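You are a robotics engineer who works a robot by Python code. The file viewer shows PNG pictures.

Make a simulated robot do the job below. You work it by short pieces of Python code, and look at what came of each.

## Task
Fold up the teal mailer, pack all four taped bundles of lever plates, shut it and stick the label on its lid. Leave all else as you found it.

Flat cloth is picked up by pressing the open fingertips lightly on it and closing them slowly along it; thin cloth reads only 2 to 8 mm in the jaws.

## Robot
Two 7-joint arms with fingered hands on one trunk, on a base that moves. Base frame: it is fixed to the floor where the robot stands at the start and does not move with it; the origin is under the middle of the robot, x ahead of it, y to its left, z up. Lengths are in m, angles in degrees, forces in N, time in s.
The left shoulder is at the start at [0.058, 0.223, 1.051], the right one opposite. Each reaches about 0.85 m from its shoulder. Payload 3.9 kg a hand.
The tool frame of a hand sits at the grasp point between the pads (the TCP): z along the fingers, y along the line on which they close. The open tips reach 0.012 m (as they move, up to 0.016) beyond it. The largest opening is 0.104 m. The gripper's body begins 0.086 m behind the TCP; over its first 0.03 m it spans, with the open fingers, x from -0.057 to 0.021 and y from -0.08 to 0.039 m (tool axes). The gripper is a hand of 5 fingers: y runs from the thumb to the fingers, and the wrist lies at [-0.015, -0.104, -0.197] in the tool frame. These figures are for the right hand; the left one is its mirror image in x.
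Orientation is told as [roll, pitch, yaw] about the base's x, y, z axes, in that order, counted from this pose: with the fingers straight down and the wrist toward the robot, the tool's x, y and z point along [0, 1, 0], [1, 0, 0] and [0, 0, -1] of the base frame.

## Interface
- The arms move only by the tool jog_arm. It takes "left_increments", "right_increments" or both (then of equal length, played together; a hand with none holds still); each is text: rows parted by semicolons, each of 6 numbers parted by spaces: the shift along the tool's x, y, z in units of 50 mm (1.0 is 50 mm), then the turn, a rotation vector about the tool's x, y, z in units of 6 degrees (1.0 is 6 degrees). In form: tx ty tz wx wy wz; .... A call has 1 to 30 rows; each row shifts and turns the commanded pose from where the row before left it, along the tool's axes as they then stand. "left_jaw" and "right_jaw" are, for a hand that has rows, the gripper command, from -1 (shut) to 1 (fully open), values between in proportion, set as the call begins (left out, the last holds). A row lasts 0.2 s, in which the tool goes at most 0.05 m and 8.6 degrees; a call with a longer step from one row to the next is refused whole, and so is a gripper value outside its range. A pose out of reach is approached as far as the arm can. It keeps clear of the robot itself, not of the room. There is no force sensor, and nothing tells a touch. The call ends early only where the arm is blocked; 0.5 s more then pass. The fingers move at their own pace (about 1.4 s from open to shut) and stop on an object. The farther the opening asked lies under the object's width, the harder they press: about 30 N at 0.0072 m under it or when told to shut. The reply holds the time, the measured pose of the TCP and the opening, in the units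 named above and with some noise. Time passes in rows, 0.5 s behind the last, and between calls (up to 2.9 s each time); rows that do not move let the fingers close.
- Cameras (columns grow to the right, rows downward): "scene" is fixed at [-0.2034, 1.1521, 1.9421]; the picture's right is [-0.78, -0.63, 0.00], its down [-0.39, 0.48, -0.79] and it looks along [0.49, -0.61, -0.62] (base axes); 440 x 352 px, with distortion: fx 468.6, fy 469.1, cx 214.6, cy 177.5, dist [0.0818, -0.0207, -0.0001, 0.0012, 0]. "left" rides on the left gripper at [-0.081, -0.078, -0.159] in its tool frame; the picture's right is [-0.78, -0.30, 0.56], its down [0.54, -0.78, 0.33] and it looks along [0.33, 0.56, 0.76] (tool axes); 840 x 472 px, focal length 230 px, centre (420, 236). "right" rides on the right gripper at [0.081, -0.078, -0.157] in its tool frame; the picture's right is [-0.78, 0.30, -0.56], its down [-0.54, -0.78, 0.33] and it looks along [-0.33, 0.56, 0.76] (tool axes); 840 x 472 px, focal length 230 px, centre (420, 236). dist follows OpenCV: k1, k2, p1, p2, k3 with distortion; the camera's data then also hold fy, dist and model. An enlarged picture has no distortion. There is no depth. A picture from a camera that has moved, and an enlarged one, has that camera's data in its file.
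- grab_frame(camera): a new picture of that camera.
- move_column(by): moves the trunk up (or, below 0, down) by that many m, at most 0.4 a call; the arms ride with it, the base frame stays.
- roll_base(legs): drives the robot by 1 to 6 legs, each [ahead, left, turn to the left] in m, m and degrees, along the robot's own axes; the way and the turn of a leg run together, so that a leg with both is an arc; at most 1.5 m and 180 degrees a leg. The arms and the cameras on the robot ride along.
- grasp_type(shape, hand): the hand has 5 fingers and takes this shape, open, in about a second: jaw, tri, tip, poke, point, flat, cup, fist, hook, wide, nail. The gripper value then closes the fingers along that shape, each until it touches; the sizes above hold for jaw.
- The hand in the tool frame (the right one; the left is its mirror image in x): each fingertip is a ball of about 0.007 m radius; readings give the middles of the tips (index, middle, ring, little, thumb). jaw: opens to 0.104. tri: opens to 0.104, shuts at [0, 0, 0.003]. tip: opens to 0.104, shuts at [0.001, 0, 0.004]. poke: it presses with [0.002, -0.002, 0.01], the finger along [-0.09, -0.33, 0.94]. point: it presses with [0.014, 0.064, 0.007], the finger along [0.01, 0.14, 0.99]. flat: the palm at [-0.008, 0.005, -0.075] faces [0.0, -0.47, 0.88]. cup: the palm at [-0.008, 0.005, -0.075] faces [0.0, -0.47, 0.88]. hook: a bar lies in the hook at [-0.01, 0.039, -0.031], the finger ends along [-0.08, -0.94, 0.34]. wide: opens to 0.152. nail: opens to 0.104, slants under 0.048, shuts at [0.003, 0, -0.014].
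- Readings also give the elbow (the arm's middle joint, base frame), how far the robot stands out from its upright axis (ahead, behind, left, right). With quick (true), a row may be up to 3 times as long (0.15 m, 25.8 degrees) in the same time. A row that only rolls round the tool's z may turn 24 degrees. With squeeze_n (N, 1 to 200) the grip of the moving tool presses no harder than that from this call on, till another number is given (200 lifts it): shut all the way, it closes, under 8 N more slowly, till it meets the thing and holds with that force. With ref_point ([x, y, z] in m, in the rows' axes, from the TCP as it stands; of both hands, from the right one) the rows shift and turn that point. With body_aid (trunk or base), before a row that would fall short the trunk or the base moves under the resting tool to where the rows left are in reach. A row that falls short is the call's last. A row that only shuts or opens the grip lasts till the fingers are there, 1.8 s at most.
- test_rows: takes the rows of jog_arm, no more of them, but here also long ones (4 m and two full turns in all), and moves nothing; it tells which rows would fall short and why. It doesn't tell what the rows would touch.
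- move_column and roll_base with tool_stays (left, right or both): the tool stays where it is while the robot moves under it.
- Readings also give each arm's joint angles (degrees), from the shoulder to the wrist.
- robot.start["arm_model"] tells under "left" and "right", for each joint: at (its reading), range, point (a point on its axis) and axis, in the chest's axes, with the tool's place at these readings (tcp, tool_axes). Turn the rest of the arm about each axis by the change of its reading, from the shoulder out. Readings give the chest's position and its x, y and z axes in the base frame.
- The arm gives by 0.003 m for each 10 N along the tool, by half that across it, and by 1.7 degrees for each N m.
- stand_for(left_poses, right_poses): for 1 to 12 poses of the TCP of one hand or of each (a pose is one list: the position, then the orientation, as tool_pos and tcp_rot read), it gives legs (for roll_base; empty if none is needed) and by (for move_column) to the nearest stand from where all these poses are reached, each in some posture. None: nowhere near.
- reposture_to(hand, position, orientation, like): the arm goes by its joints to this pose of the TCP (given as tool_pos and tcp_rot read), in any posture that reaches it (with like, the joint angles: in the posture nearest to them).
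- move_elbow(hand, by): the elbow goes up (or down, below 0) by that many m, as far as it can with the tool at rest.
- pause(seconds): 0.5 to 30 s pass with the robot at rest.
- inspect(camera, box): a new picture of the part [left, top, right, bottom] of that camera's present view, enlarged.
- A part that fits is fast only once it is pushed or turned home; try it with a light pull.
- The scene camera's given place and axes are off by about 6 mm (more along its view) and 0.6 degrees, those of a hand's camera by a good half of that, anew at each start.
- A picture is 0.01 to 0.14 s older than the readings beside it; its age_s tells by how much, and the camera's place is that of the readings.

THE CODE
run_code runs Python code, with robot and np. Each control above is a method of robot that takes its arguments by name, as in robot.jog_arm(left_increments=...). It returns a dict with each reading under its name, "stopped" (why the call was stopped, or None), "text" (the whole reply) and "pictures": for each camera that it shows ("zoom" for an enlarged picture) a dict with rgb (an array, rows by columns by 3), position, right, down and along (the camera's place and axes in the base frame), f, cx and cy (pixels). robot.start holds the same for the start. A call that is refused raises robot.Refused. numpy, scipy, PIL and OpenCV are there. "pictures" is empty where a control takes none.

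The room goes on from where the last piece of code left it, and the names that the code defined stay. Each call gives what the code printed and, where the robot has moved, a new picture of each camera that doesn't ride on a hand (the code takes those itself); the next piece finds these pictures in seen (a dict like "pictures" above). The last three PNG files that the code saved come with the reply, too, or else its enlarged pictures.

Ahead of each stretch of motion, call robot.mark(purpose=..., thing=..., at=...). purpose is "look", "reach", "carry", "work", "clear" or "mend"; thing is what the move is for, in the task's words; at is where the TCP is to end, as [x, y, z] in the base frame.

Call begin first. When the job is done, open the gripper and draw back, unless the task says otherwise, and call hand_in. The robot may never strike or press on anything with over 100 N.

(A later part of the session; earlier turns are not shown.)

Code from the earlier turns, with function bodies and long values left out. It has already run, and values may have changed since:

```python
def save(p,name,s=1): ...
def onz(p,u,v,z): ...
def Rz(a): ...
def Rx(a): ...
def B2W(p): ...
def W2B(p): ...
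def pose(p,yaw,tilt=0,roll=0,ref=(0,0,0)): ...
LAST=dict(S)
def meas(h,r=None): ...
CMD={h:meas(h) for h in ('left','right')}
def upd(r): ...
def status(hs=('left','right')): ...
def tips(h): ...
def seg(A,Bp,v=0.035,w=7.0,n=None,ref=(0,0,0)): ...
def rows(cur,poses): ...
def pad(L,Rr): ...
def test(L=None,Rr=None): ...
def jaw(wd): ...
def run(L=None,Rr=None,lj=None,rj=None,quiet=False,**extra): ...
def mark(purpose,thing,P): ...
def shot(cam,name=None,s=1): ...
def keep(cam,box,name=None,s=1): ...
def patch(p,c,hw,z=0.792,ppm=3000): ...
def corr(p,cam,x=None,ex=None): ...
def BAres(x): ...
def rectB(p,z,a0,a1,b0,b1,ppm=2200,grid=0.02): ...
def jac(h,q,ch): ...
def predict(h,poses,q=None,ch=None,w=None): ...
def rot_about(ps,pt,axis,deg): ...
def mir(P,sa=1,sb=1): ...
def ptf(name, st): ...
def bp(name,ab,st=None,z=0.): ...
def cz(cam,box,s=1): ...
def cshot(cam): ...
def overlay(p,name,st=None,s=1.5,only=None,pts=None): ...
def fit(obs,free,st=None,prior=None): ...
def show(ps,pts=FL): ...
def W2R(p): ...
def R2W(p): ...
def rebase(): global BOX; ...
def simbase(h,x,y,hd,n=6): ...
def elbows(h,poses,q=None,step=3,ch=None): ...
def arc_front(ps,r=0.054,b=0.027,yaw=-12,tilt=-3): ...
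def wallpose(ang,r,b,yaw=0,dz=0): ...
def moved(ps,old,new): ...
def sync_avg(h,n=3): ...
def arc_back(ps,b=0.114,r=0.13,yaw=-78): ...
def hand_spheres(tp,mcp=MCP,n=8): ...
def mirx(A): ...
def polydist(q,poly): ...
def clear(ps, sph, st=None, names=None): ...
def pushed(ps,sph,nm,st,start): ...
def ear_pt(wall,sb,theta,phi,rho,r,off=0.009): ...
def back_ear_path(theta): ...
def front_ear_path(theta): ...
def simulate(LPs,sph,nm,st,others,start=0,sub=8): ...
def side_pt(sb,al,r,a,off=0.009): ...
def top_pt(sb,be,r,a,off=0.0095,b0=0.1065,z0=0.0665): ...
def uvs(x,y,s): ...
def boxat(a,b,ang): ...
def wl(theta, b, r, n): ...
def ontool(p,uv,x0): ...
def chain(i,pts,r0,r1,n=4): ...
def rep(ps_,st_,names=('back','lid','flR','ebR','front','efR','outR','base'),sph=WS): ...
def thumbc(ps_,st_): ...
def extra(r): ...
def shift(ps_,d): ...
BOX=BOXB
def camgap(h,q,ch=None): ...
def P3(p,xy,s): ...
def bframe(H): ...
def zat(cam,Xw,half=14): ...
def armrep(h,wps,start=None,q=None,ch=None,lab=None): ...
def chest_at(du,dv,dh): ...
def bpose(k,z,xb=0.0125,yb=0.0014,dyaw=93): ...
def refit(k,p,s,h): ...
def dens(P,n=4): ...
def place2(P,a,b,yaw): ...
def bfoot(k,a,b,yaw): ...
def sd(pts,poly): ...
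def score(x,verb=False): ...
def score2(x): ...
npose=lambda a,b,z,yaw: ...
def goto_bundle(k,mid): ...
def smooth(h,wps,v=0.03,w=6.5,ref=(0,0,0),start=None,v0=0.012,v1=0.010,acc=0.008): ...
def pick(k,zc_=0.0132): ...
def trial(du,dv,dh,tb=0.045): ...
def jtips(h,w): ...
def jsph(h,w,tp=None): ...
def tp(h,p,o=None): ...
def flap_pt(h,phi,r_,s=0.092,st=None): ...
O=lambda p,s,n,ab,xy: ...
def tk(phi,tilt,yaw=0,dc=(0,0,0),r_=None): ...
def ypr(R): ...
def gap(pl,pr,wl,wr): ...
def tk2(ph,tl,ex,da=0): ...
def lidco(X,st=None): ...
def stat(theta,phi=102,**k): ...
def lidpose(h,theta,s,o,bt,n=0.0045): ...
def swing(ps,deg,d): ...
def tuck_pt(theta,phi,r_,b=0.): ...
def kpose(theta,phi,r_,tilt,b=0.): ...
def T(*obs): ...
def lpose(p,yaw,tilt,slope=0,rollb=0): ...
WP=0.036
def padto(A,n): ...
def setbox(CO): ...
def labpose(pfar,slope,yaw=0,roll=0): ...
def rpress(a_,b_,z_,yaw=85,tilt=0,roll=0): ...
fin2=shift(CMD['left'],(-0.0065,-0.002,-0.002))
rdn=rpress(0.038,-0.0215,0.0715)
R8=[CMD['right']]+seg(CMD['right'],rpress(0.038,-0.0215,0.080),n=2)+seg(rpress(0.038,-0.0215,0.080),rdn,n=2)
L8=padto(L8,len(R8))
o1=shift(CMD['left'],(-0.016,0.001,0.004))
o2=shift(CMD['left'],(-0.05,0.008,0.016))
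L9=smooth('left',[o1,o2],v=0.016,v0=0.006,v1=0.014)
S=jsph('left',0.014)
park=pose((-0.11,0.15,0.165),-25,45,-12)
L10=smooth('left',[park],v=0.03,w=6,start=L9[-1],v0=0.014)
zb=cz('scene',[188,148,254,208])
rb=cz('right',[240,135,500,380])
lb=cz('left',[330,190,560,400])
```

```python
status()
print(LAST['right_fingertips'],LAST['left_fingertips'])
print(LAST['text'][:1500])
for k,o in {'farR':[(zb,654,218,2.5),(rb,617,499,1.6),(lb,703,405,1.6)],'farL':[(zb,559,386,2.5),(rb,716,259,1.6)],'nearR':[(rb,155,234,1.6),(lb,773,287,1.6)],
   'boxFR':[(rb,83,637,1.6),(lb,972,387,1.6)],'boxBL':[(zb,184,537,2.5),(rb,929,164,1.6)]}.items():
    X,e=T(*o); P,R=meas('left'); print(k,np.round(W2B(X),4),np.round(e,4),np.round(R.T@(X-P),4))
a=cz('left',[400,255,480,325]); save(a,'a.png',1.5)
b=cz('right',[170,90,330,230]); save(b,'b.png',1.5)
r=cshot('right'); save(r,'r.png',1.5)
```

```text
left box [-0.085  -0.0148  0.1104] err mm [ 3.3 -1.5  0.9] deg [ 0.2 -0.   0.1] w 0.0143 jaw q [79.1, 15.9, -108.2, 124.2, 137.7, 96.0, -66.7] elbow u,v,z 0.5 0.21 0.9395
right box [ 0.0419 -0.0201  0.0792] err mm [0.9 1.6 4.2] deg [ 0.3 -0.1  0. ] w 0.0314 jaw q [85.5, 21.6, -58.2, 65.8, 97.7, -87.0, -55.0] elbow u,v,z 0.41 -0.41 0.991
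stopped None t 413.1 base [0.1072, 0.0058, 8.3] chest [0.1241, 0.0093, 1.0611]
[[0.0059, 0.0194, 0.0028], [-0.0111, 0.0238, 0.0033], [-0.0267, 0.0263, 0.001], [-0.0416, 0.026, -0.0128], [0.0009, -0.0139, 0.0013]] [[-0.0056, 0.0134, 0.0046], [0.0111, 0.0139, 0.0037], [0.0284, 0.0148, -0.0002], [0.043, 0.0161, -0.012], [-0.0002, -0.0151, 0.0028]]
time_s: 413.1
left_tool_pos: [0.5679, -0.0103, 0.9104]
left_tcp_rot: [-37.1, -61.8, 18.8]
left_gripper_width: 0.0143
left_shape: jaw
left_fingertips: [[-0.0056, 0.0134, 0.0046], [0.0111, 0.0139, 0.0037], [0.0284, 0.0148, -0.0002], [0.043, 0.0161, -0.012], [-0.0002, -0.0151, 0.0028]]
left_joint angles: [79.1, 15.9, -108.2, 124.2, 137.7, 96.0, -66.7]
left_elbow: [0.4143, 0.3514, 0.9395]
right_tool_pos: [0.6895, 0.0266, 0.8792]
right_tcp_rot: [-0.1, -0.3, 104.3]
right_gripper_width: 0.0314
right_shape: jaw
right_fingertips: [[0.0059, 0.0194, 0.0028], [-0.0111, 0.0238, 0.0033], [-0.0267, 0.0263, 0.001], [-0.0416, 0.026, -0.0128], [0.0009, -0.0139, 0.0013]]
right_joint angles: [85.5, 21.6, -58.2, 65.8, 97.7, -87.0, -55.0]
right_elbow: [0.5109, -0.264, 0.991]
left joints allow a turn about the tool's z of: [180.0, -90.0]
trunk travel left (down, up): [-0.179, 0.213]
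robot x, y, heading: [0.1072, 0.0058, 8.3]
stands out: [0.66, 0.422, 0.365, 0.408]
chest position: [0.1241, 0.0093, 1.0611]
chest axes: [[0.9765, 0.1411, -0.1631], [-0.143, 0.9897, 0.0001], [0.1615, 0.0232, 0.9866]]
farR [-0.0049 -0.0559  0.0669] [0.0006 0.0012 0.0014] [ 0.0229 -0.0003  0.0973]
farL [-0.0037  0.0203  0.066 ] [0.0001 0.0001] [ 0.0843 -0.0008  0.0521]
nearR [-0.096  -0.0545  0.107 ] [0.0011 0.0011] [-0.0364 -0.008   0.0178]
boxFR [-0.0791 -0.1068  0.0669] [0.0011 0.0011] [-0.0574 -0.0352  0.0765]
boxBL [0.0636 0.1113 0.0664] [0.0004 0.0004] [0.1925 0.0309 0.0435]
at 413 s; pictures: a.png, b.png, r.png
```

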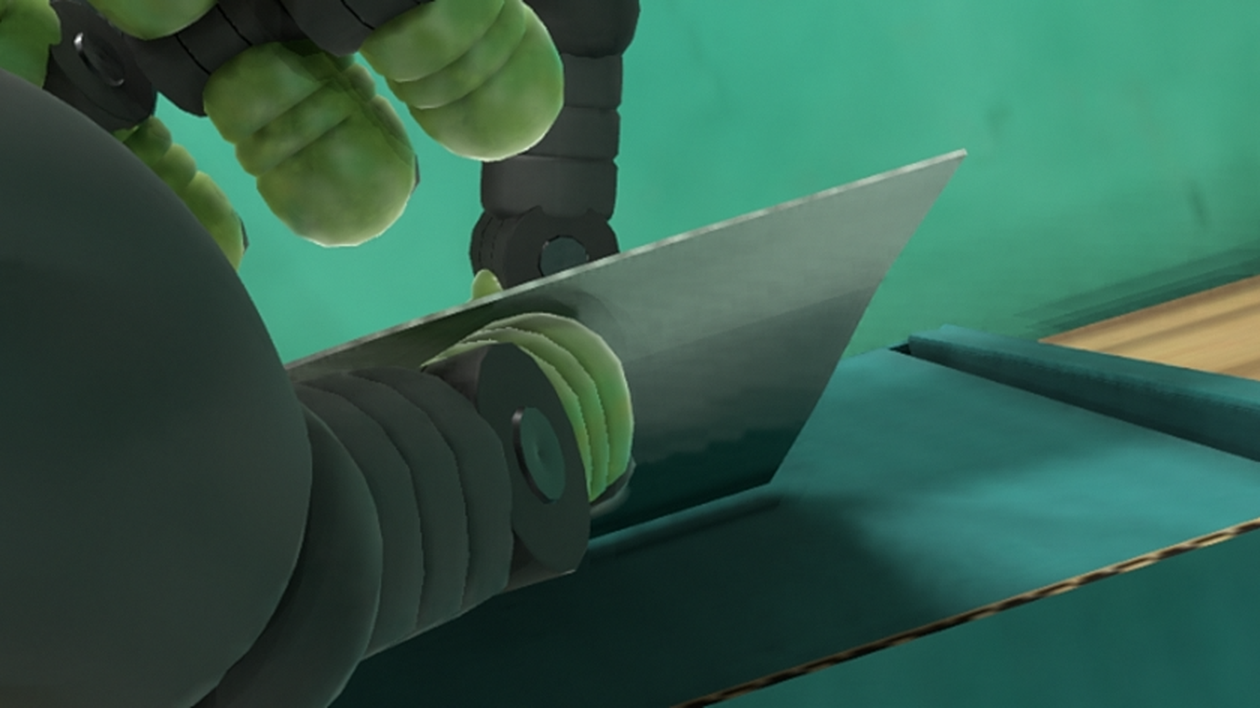

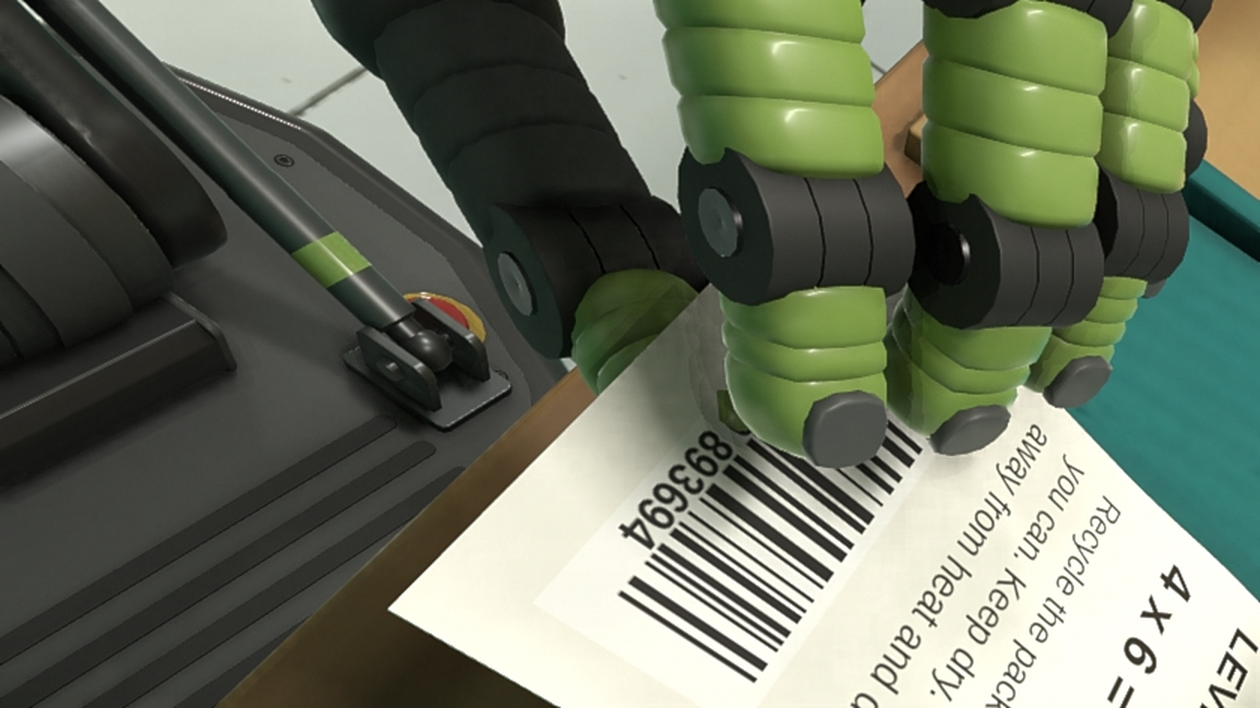

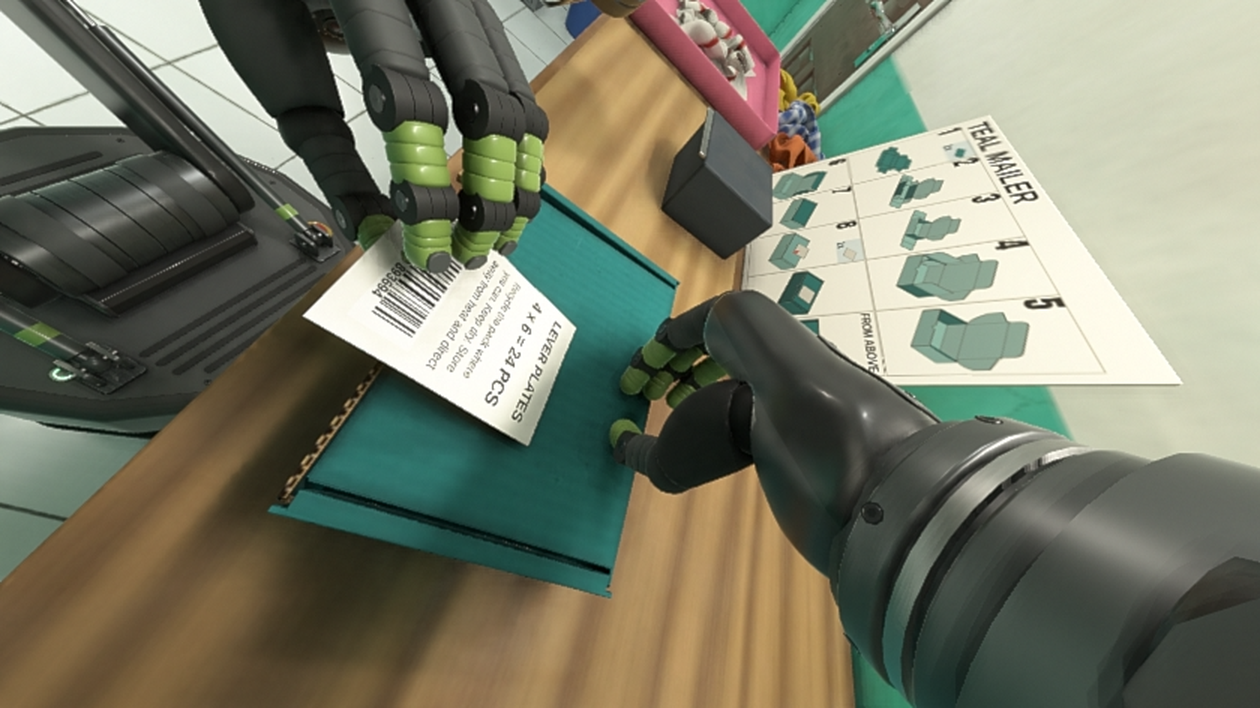

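```python
cen=B2W((-0.0076,0.0023,0)); BOX['c']=np.array([cen[0],cen[1],0.8]); BOX['ang']=BOX['ang']-0.3
print(BOX,np.round(W2R(BOX['c']),4))
rup=shift(CMD['right'],(0,0,0.012)); rpre=rpress(0.038,-0.021,0.094)
R9=[rup]+seg(rup,rpre,n=2)+[rpre]
mark('mend','label',CMD['left'][0])
run([CMD['left']]*len(R9),R9,lj=-1)
print(LAST['left_fingertips'],LAST['right_fingertips'])
zb=cz('scene',[188,148,254,208]); save(zb,'zb.png',2.5)
rb=cz('right',[200,110,480,380]); save(rb,'rb.png',1.6)
lb=cz('left',[330,190,560,400]); save(lb,'lb.png',1.6)
```

```text
{'c': array([0.6353, 0.0314, 0.8   ]), 'ang': np.float64(18.97740687528044)} [-0.0201  0.1541  0.    ]
left box [-0.0777 -0.0178  0.1105] err mm [ 2.9 -1.8  1. ] deg [ 0.2 -0.   0.1] w 0.0044 jaw q [79.0, 15.8, -108.2, 124.4, 137.6, 96.1, -66.8] elbow u,v,z 0.5 0.21 0.9395
right box [ 0.0407 -0.0225  0.0982] err mm [-0.3 -1.2  0.7] deg [0.  0.1 0.2] w 0.0354 jaw q [86.9, 22.3, -57.4, 68.3, 98.2, -88.7, -52.0] elbow u,v,z 0.4 -0.41 0.9979
stopped None t 414.5 base [0.1072, 0.0058, 8.3] chest [0.1248, 0.0089, 1.0611]
[[-0.0065, 0.0016, 0.0032], [0.011, 0.0063, 0.0032], [0.0276, 0.0011, -0.0006], [0.0431, 0.0031, -0.0116], [-0.001, -0.0088, 0.0023]] [[0.0062, 0.0249, 0.0036], [-0.011, 0.0257, 0.0044], [-0.0267, 0.0263, 0.001], [-0.0416, 0.026, -0.0128], [0.0006, -0.0262, 0.0027]]
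at 414 s; pictures: scene, zb.png, rb.png, lb.png
```

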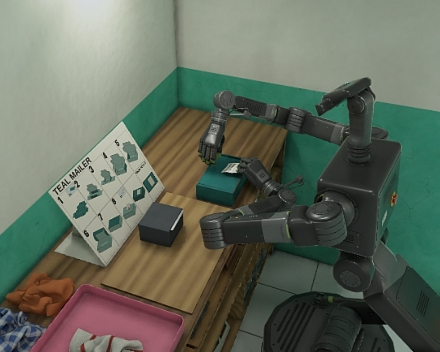

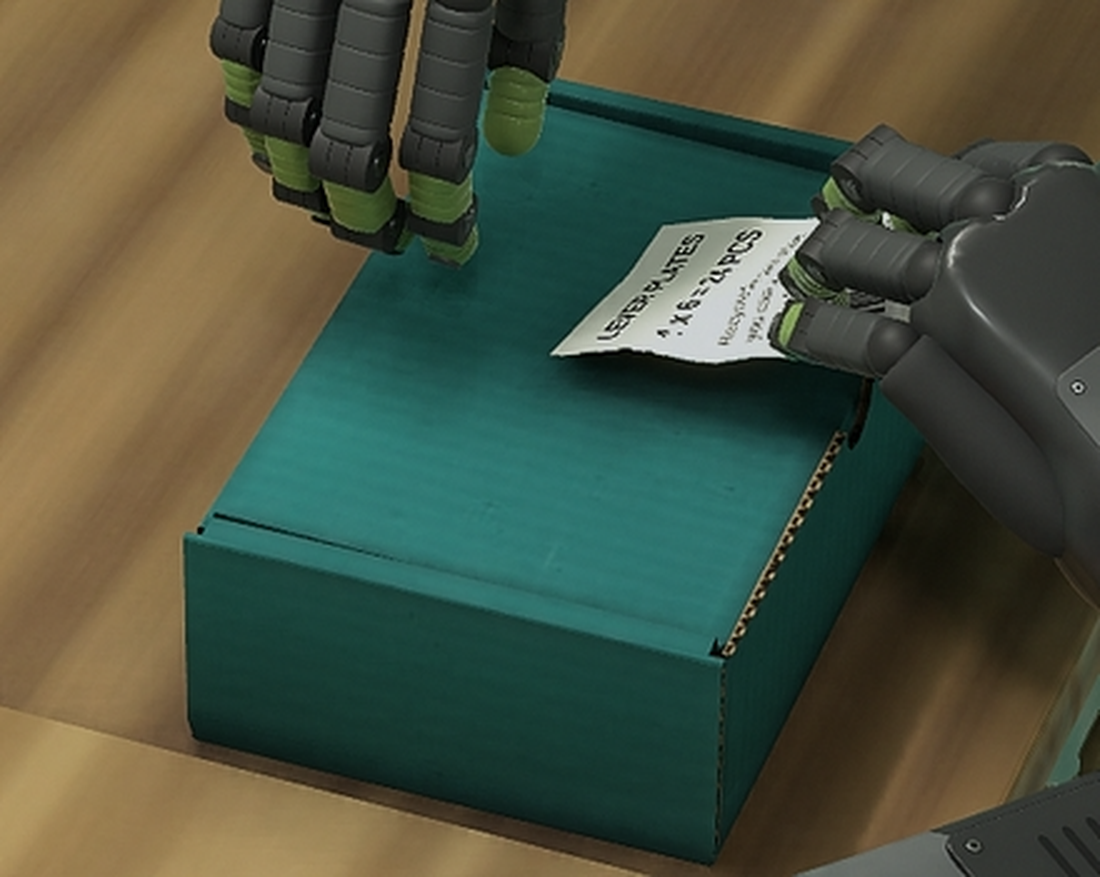

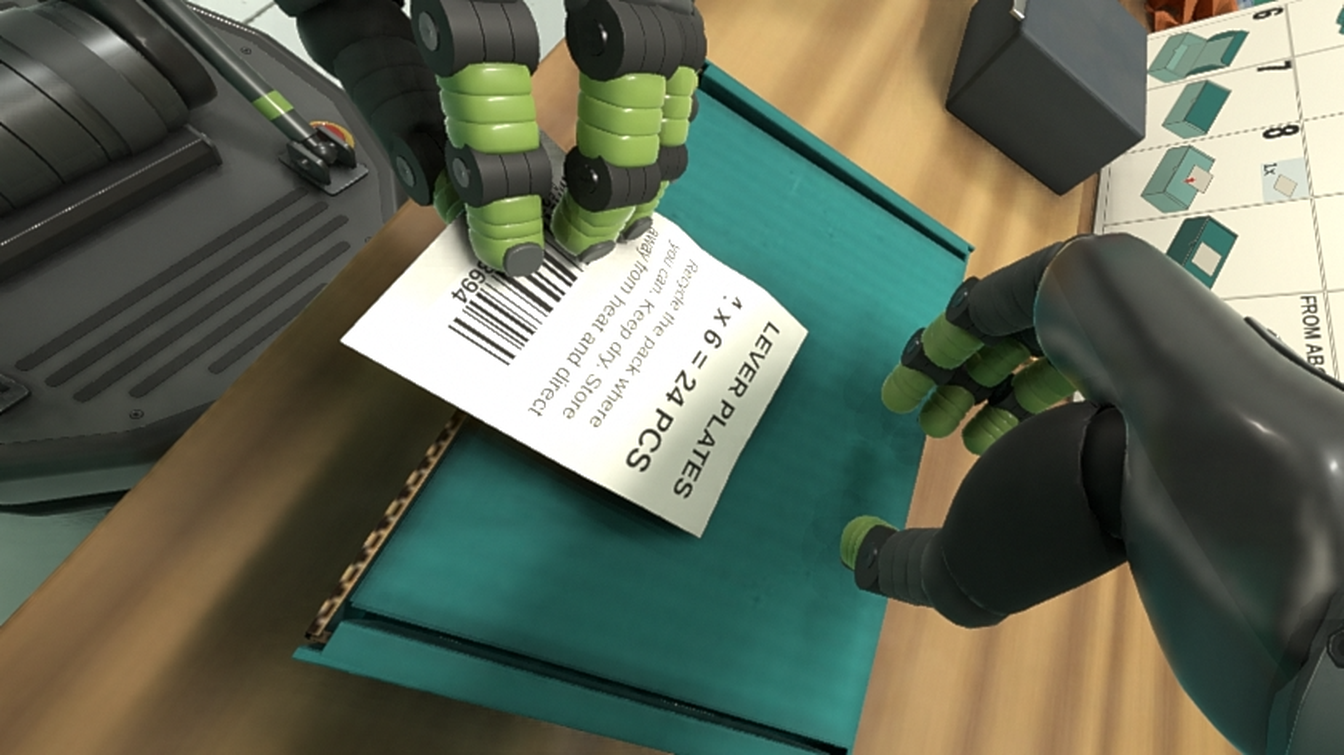

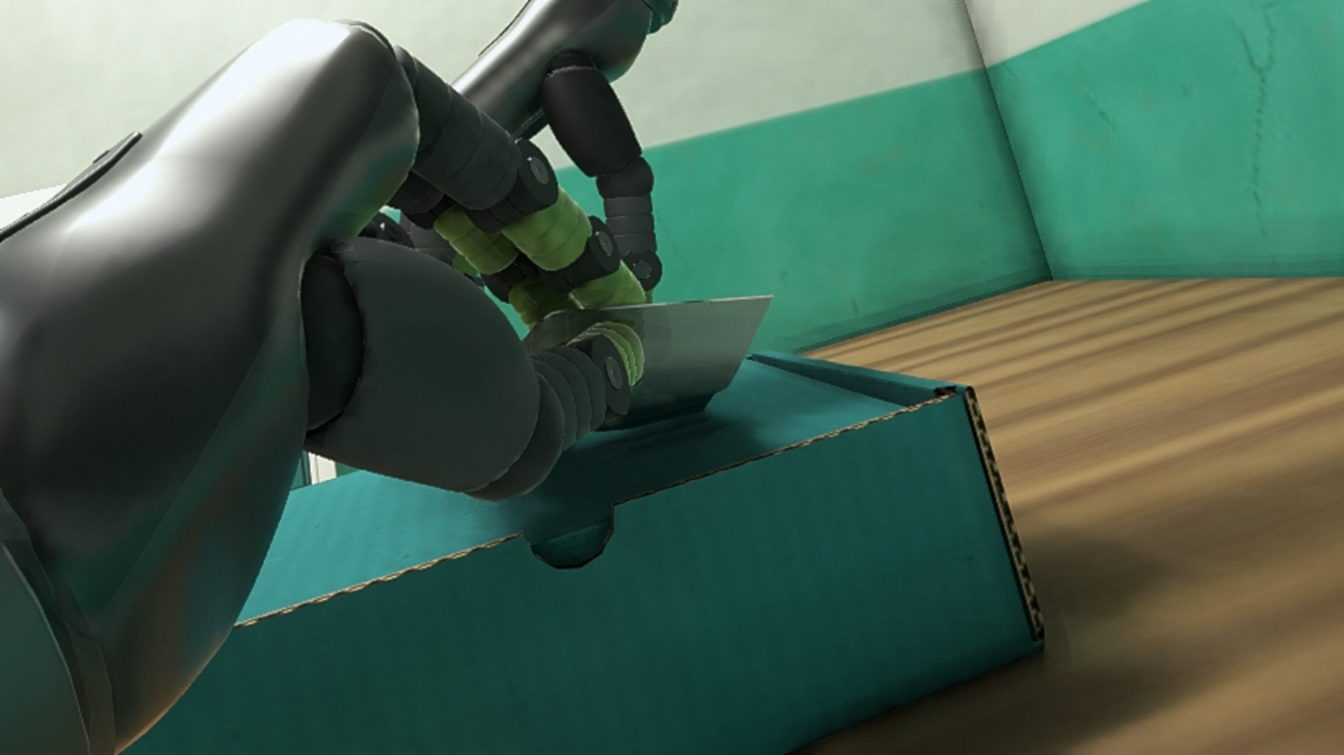

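```python
P,R=meas('left'); LW={}
for k,o in {'farR':[(zb,662,225,2.5),(rb,700,537,1.6),(lb,703,412,1.6)],'farL':[(zb,550,355,2.5),(rb,809,331,1.6)],'nearR':[(rb,340,341,1.6),(lb,773,295,1.6)],
   'boxFR':[(rb,292,658,1.6),(lb,972,387,1.6)],'boxBL':[(zb,184,537,2.5),(rb,975,249,1.6)]}.items():
    X,e=T(*o); LW[k]=X; print(k,np.round(W2B(X),4),np.round(e,4),np.round(R.T@(X-P),4))
print(tips('left'))
print(np.linalg.norm(LW['farR']-LW['farL']),np.linalg.norm(LW['farR']-LW['nearR']))
a=cz('left',[400,255,480,325]); save(a,'a.png',1.5)
b=cz('right',[200,130,400,300]); save(b,'b.png',1.5)
```

```text
farR [ 0.0002 -0.0575  0.0655] [0.0009 0.0012 0.0013] [ 0.0228 -0.0028  0.0956]
farL [0.006  0.0183 0.0755] [0.0003 0.0003] [0.0834 0.0086 0.05  ]
nearR [-0.0914 -0.0561  0.1056] [0.0009 0.0009] [-0.0365 -0.0108  0.0154]
boxFR [-0.0718 -0.1096  0.0672] [0.001 0.001] [-0.0575 -0.0353  0.076 ]
boxBL [0.0706 0.109  0.066 ] [0.0005 0.0005] [0.1928 0.0307 0.044 ]
[[-0.0781 -0.0249  0.1126]
 [-0.0666 -0.011   0.1117]
 [-0.0628  0.0045  0.1038]
 [-0.0613  0.0235  0.1053]
 [-0.0807 -0.02    0.1022]]
0.07668482575282387 0.10004226995080197
at 414 s; pictures: a.png, b.png
```

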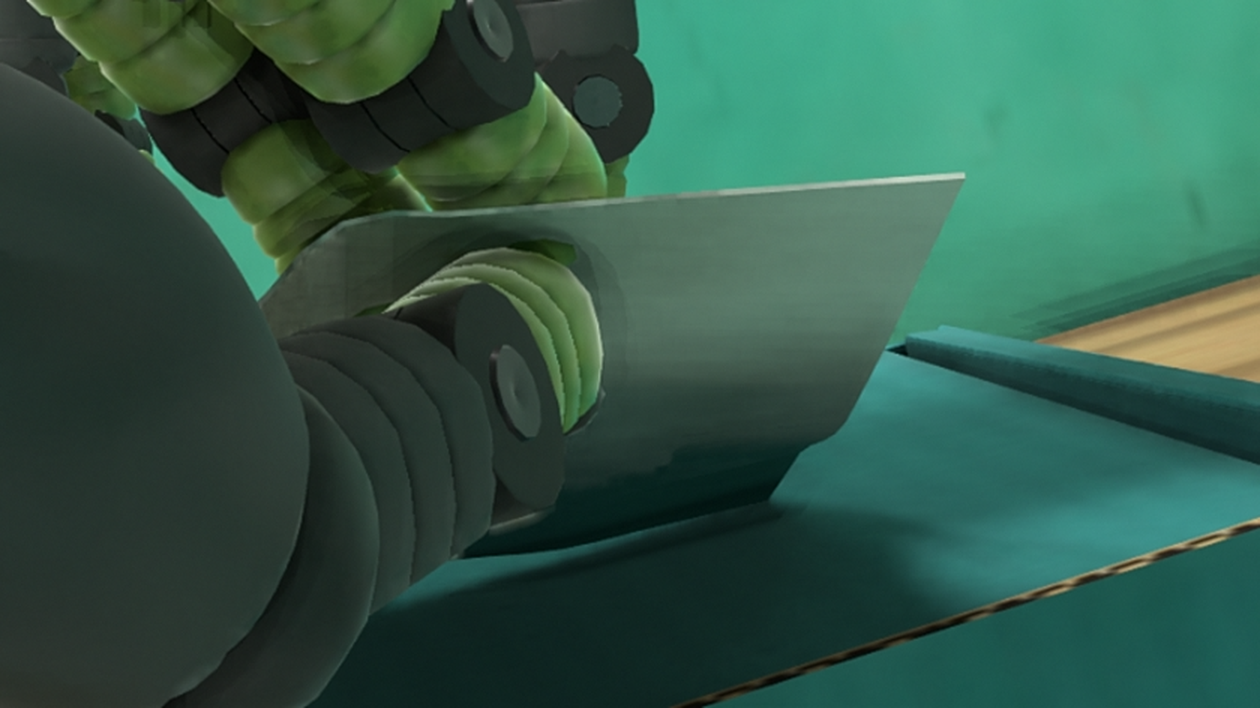

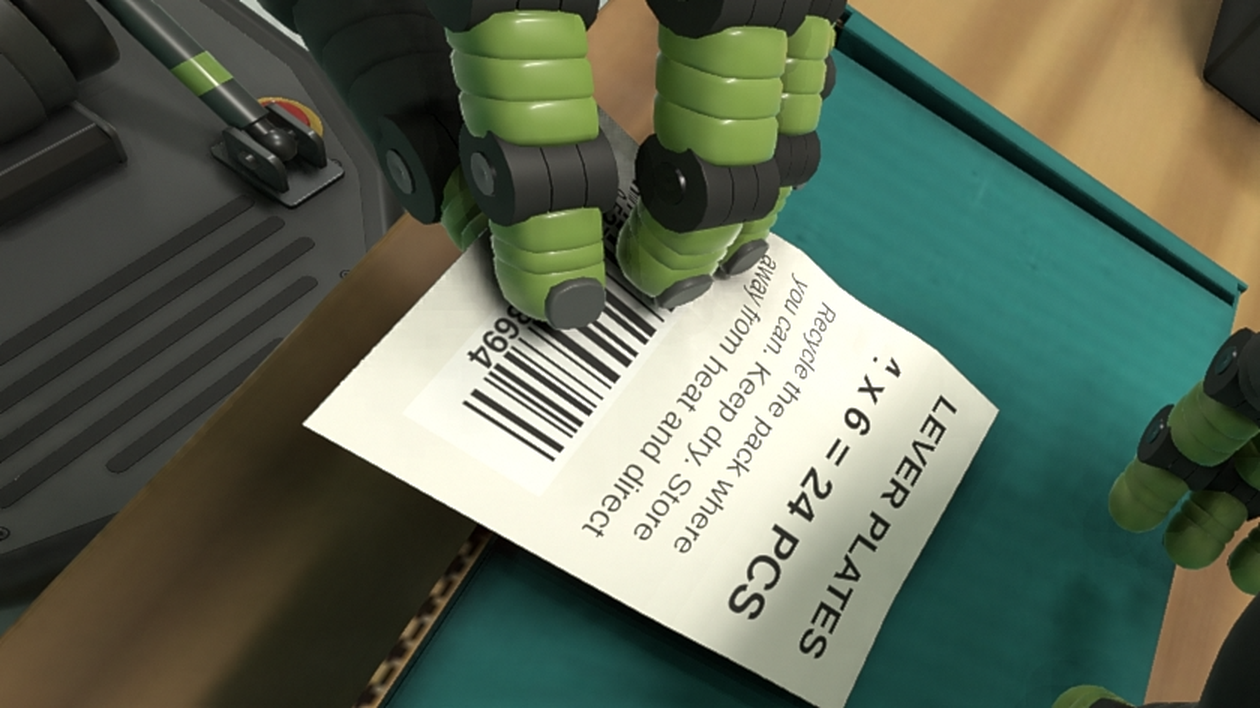

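```python
R0_=CMD['left'][1]; Rb=Rz(BOX['ang'])
Rn=Rb@Rz(0.8)@Rx(-2.0)@Rb.T@R0_
c0=W2B(CMD['left'][0]); print(c0,ypr(R0_),ypr(Rn))
q1=(B2W(c0+[0.006,-0.001,0.012]),R0_)
q2=(B2W((-0.040,-0.0185,0.119)),Rn)
q3=(B2W((-0.0345,-0.0185,0.108)),Rn)
q4=(B2W((-0.0360,-0.0185,0.0935)),Rn)
L11=smooth('left',[q1,q2,q3,q4],v=0.014,v0=0.008,v1=0.006)
print(len(L11),[gap(x,CMD['right'],0,WP) for x in L11])
mark('mend','label',q4[0])
run(L11,None)
print(tips('left'))
zb=cz('scene',[188,148,254,208]); save(zb,'zb.png',2.5)
rb=cz('right',[240,135,500,380]); save(rb,'rb.png',1.6)
lb=cz('left',[330,190,560,400]); save(lb,'lb.png',1.6)
```

```text
[-0.0806 -0.016   0.1095] [  0.1  61.8 -37.5] [  4.6  61.7 -41.7]
7 [0.081, 0.071, 0.059, 0.047, 0.039, 0.04, 0.041]
left box [-0.0356 -0.0188  0.0943] err mm [ 0.4 -0.3  0.8] deg [ 0.   0.2 -0.2] w 0.0 jaw q [78.3, 18.1, -107.4, 117.0, 136.4, 89.8, -59.7] elbow u,v,z 0.5 0.22 0.9358
stopped None t 416.3 base [0.1072, 0.0058, 8.3] chest [0.1248, 0.009, 1.0614]
[[-0.0339 -0.0255  0.0964]
 [-0.0249 -0.0127  0.0925]
 [-0.021   0.0035  0.0852]
 [-0.0204  0.0228  0.0864]
 [-0.0386 -0.0205  0.0852]]
at 416 s; pictures: scene, zb.png, rb.png, lb.png
```

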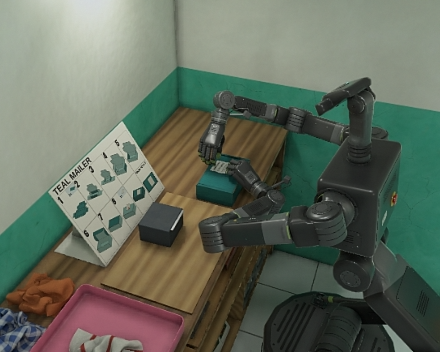

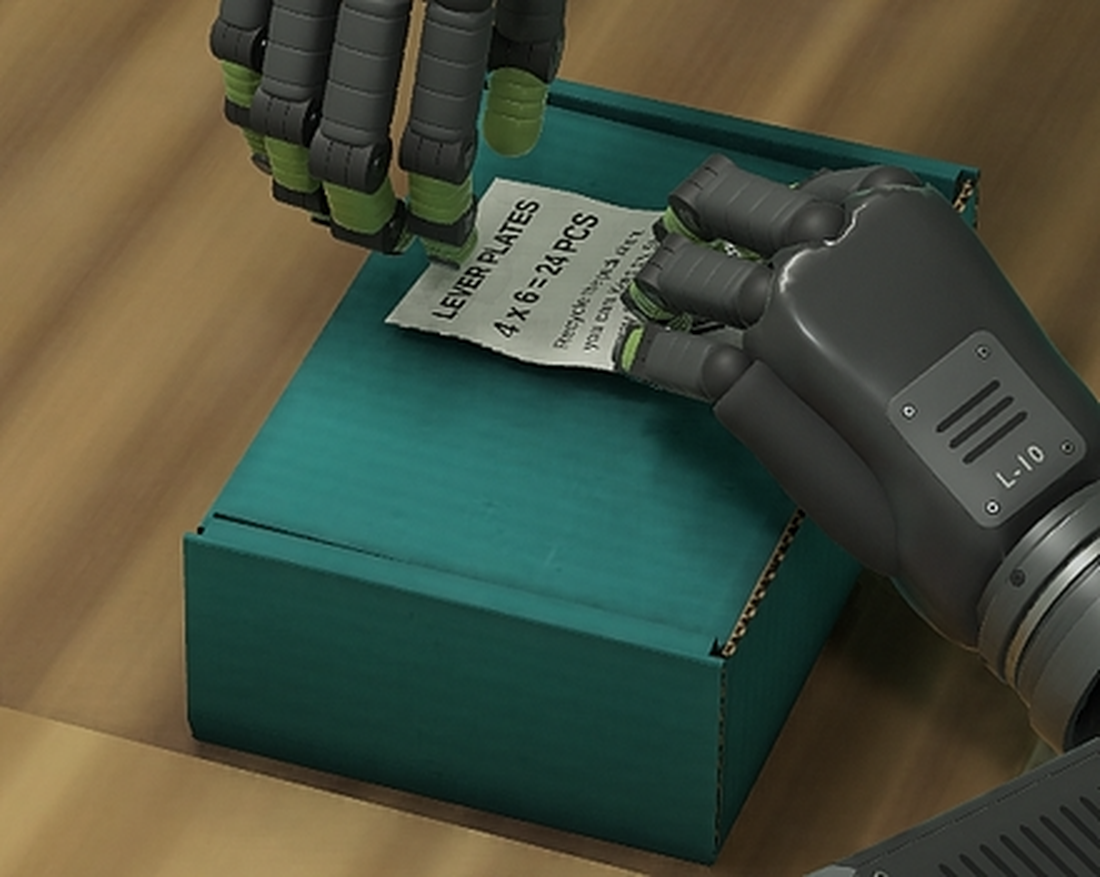

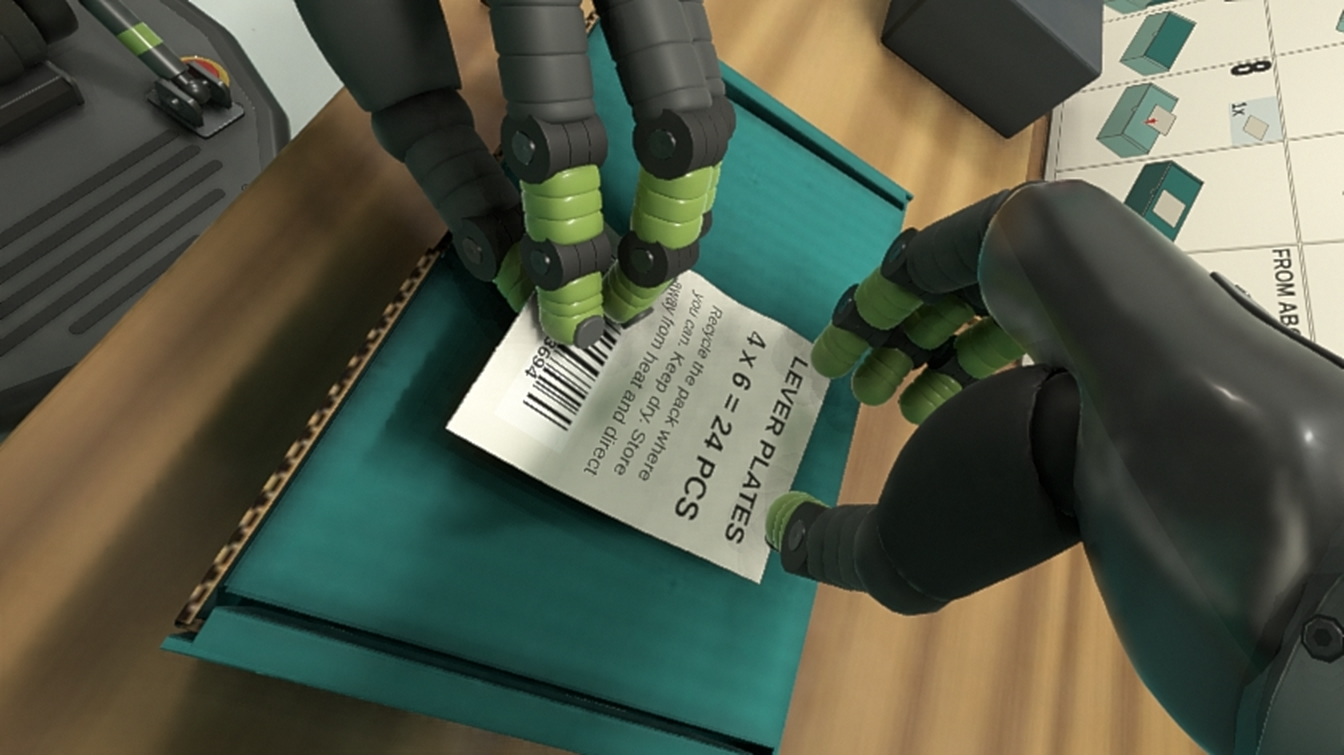

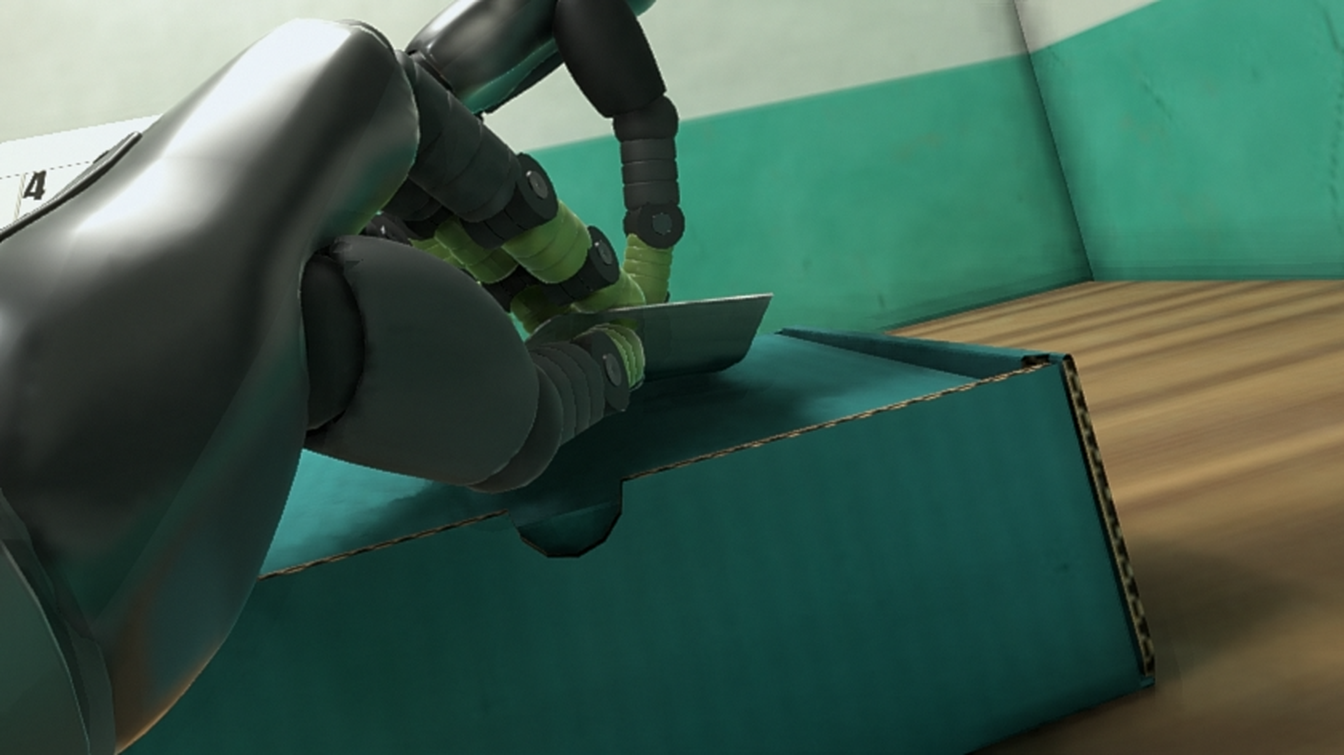

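```python
for k,o in {'farR':[(zb,496,178,2.5),(rb,760,583,1.6)],'nearR':[(rb,446,428,1.6),(lb,773,293,1.6)],
   'L of LEVER':[(zb,440,312,2.5),(rb,800,362,1.6)],
   'boxFR':[(rb,161,648,1.6),(lb,1069,356,1.6),(zb,979,169,2.5)],'boxBL':[(zb,184,537,2.5),(rb,914,197,1.6)]}.items():
    X,e=T(*o); print(k,np.round(W2B(X),4),np.round(e,4))
for zz in (0.067,0.070,0.073):
    print(zz,np.round(W2B(onz(zb,*uvs(385,321,2.5),0.8+zz)),4),np.round(W2B(onz(zb,*uvs(496,178,2.5),0.8+zz)),4))
```

```text
farR [ 0.0479 -0.0592  0.0676] [0.0005 0.0005]
nearR [-0.0472 -0.0578  0.0917] [0.0001 0.0001]
L of LEVER [0.0387 0.0083 0.0728] [0.0012 0.0012]
boxFR [-0.0712 -0.1088  0.0673] [0.0002 0.0003 0.0002]
boxBL [0.0707 0.1091 0.0662] [0.0004 0.0004]
0.067 [0.0546 0.0091 0.067 ] [ 0.0487 -0.0603  0.067 ]
0.07 [0.0533 0.0128 0.07  ] [ 0.0474 -0.0564  0.07  ]
0.073 [0.0519 0.0165 0.073 ] [ 0.046  -0.0525  0.073 ]
at 416 s; pictures: none, as the robot has not moved
```

```python
Rb=Rz(BOX['ang'])
sq=(CMD['left'][0],Rz(1.3)@CMD['left'][1])
rdn=rpress(0.0365,-0.0200,0.0720)
R10=[CMD['right']]+seg(CMD['right'],rpress(0.0365,-0.020,0.080),n=2)+seg(rpress(0.0365,-0.020,0.080),rdn,n=2)
mark('work','label',rdn[0])
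run([sq]*len(R10),R10)
print(LAST['right_fingertips'])
zb=cz('scene',[188,148,254,208]); save(zb,'zb.png',2.5)
rb=cz('right',[240,135,500,380]); save(rb,'rb.png',1.6)
```

```text
left box [-0.0349 -0.0179  0.0941] err mm [1.1 0.6 0.6] deg [0.  0.4 0.2] w 0.0 jaw q [77.8, 17.2, -106.9, 116.4, 136.7, 91.2, -60.5] elbow u,v,z 0.5 0.21 0.932
right box [ 0.0399 -0.022   0.0794] err mm [ 0.4 -1.7  3.9] deg [ 0.1 -0.1  0.2] w 0.0359 jaw q [84.6, 22.7, -57.6, 69.4, 97.2, -87.0, -52.8] elbow u,v,z 0.4 -0.41 0.9878
stopped None t 417.7 base [0.1072, 0.0058, 8.3] chest [0.1238, 0.009, 1.0616]
[[0.0062, 0.0249, 0.0036], [-0.011, 0.0257, 0.0044], [-0.0267, 0.0263, 0.001], [-0.0416, 0.026, -0.0128], [0.0006, -0.0262, 0.0027]]
at 418 s; pictures: scene, zb.png, rb.png
```

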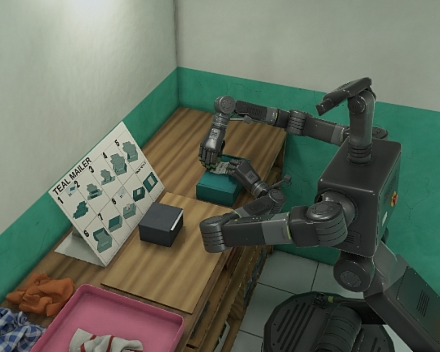

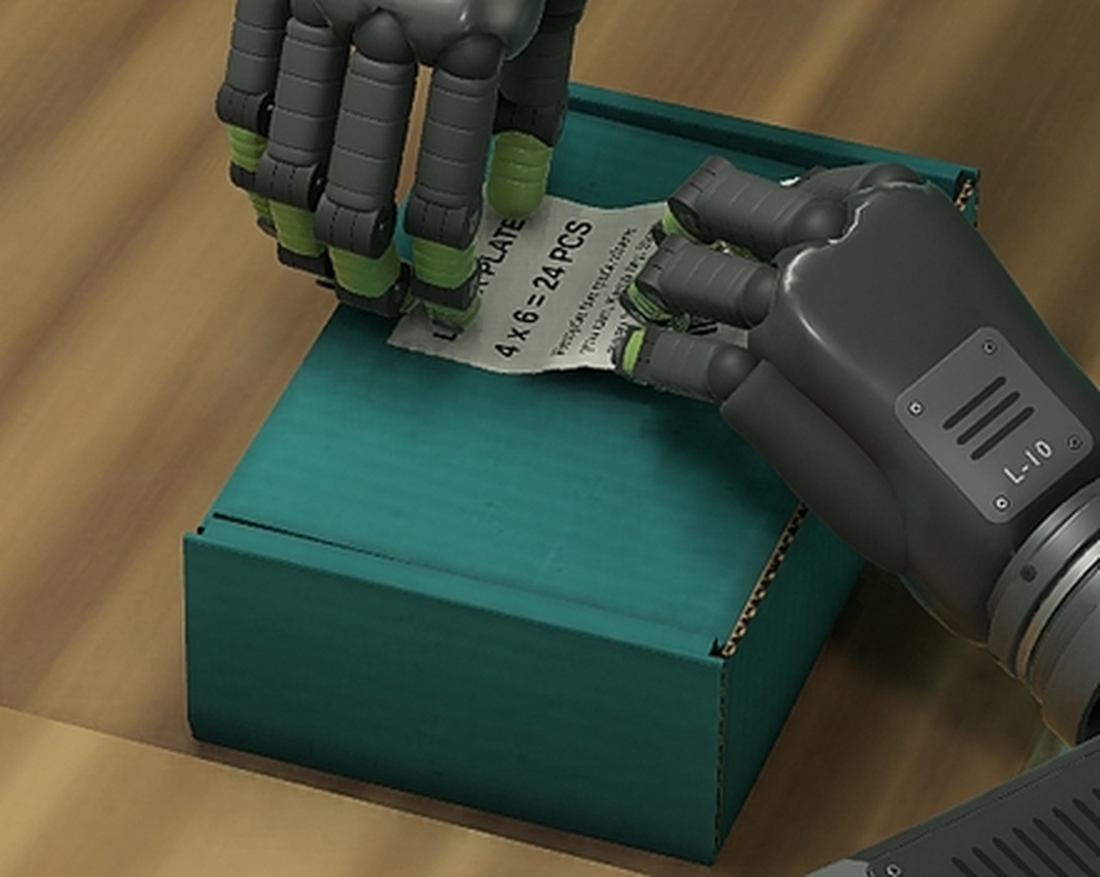

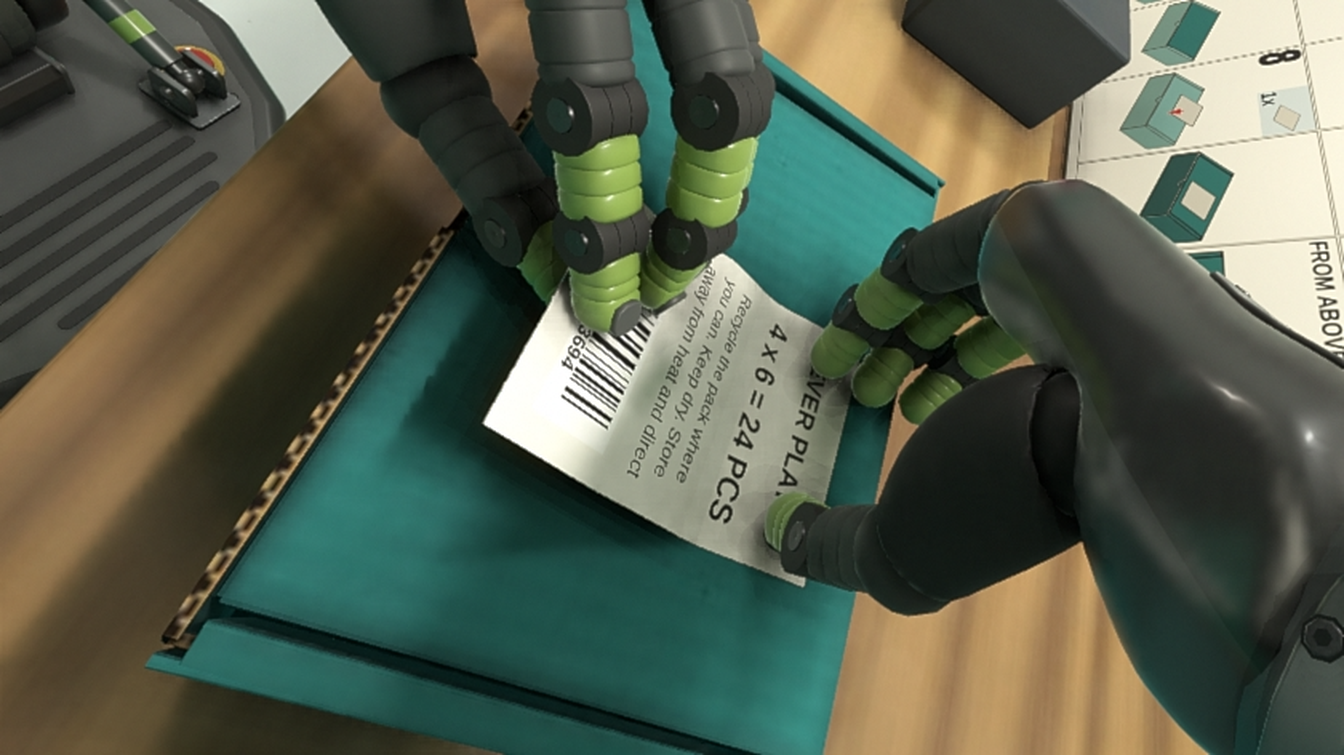

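```python
for nm,(p_,x,y,s) in {'farL scene':(zb,387,343,2.5),'farR right':(rb,805,587,1.6),'far mid right':(rb,849,410,1.6),'edgeR':(rb,680,537,1.6)}.items():
    print(nm,np.round(W2B(onz(p_,*uvs(x,y,s),0.8+0.0668)),4))
mark('clear','label',CMD['left'][0])
run([CMD['left']],None,lj=jaw(0.016),squeeze_n=15)
print(LAST['left_fingertips'],LAST['right_fingertips']); print(tips('left'))
zb=cz('scene',[188,148,254,208]); save(zb,'zb.png',2.5)
rb=cz('right',[240,135,500,380]); save(rb,'rb.png',1.6)
lb=cz('left',[370,230,500,350]); save(lb,'lb.png',1.6)
```

```text
farL scene [0.051  0.0174 0.0668]
farR right [ 0.0498 -0.0581  0.0668]
far mid right [ 0.0502 -0.0046  0.0668]
edgeR [ 0.0114 -0.058   0.0668]
left box [-0.0344 -0.0178  0.094 ] err mm [1.6 0.7 0.5] deg [0.  0.2 0.1] w 0.022 jaw q [77.8, 17.2, -106.9, 116.4, 136.7, 91.2, -60.5] elbow u,v,z 0.5 0.21 0.932
stopped None t 419.3 base [0.1073, 0.0058, 8.3] chest [0.124, 0.0091, 1.0615]
[[-0.0059, 0.0149, 0.0044], [0.011, 0.0155, 0.004], [0.0279, 0.0148, -0.0008], [0.0423, 0.017, -0.0114], [0.0003, -0.0213, 0.0034]] [[0.0062, 0.0249, 0.0036], [-0.011, 0.0257, 0.0044], [-0.0267, 0.0263, 0.001], [-0.0416, 0.026, -0.0128], [0.0006, -0.0262, 0.0027]]
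[[-0.0271 -0.0244  0.1074]
 [-0.0186 -0.0106  0.1027]
 [-0.0139  0.0058  0.0985]
 [-0.0133  0.0238  0.0996]
 [-0.0419 -0.0206  0.074 ]]
at 419 s; pictures: scene, zb.png, rb.png, lb.png
```

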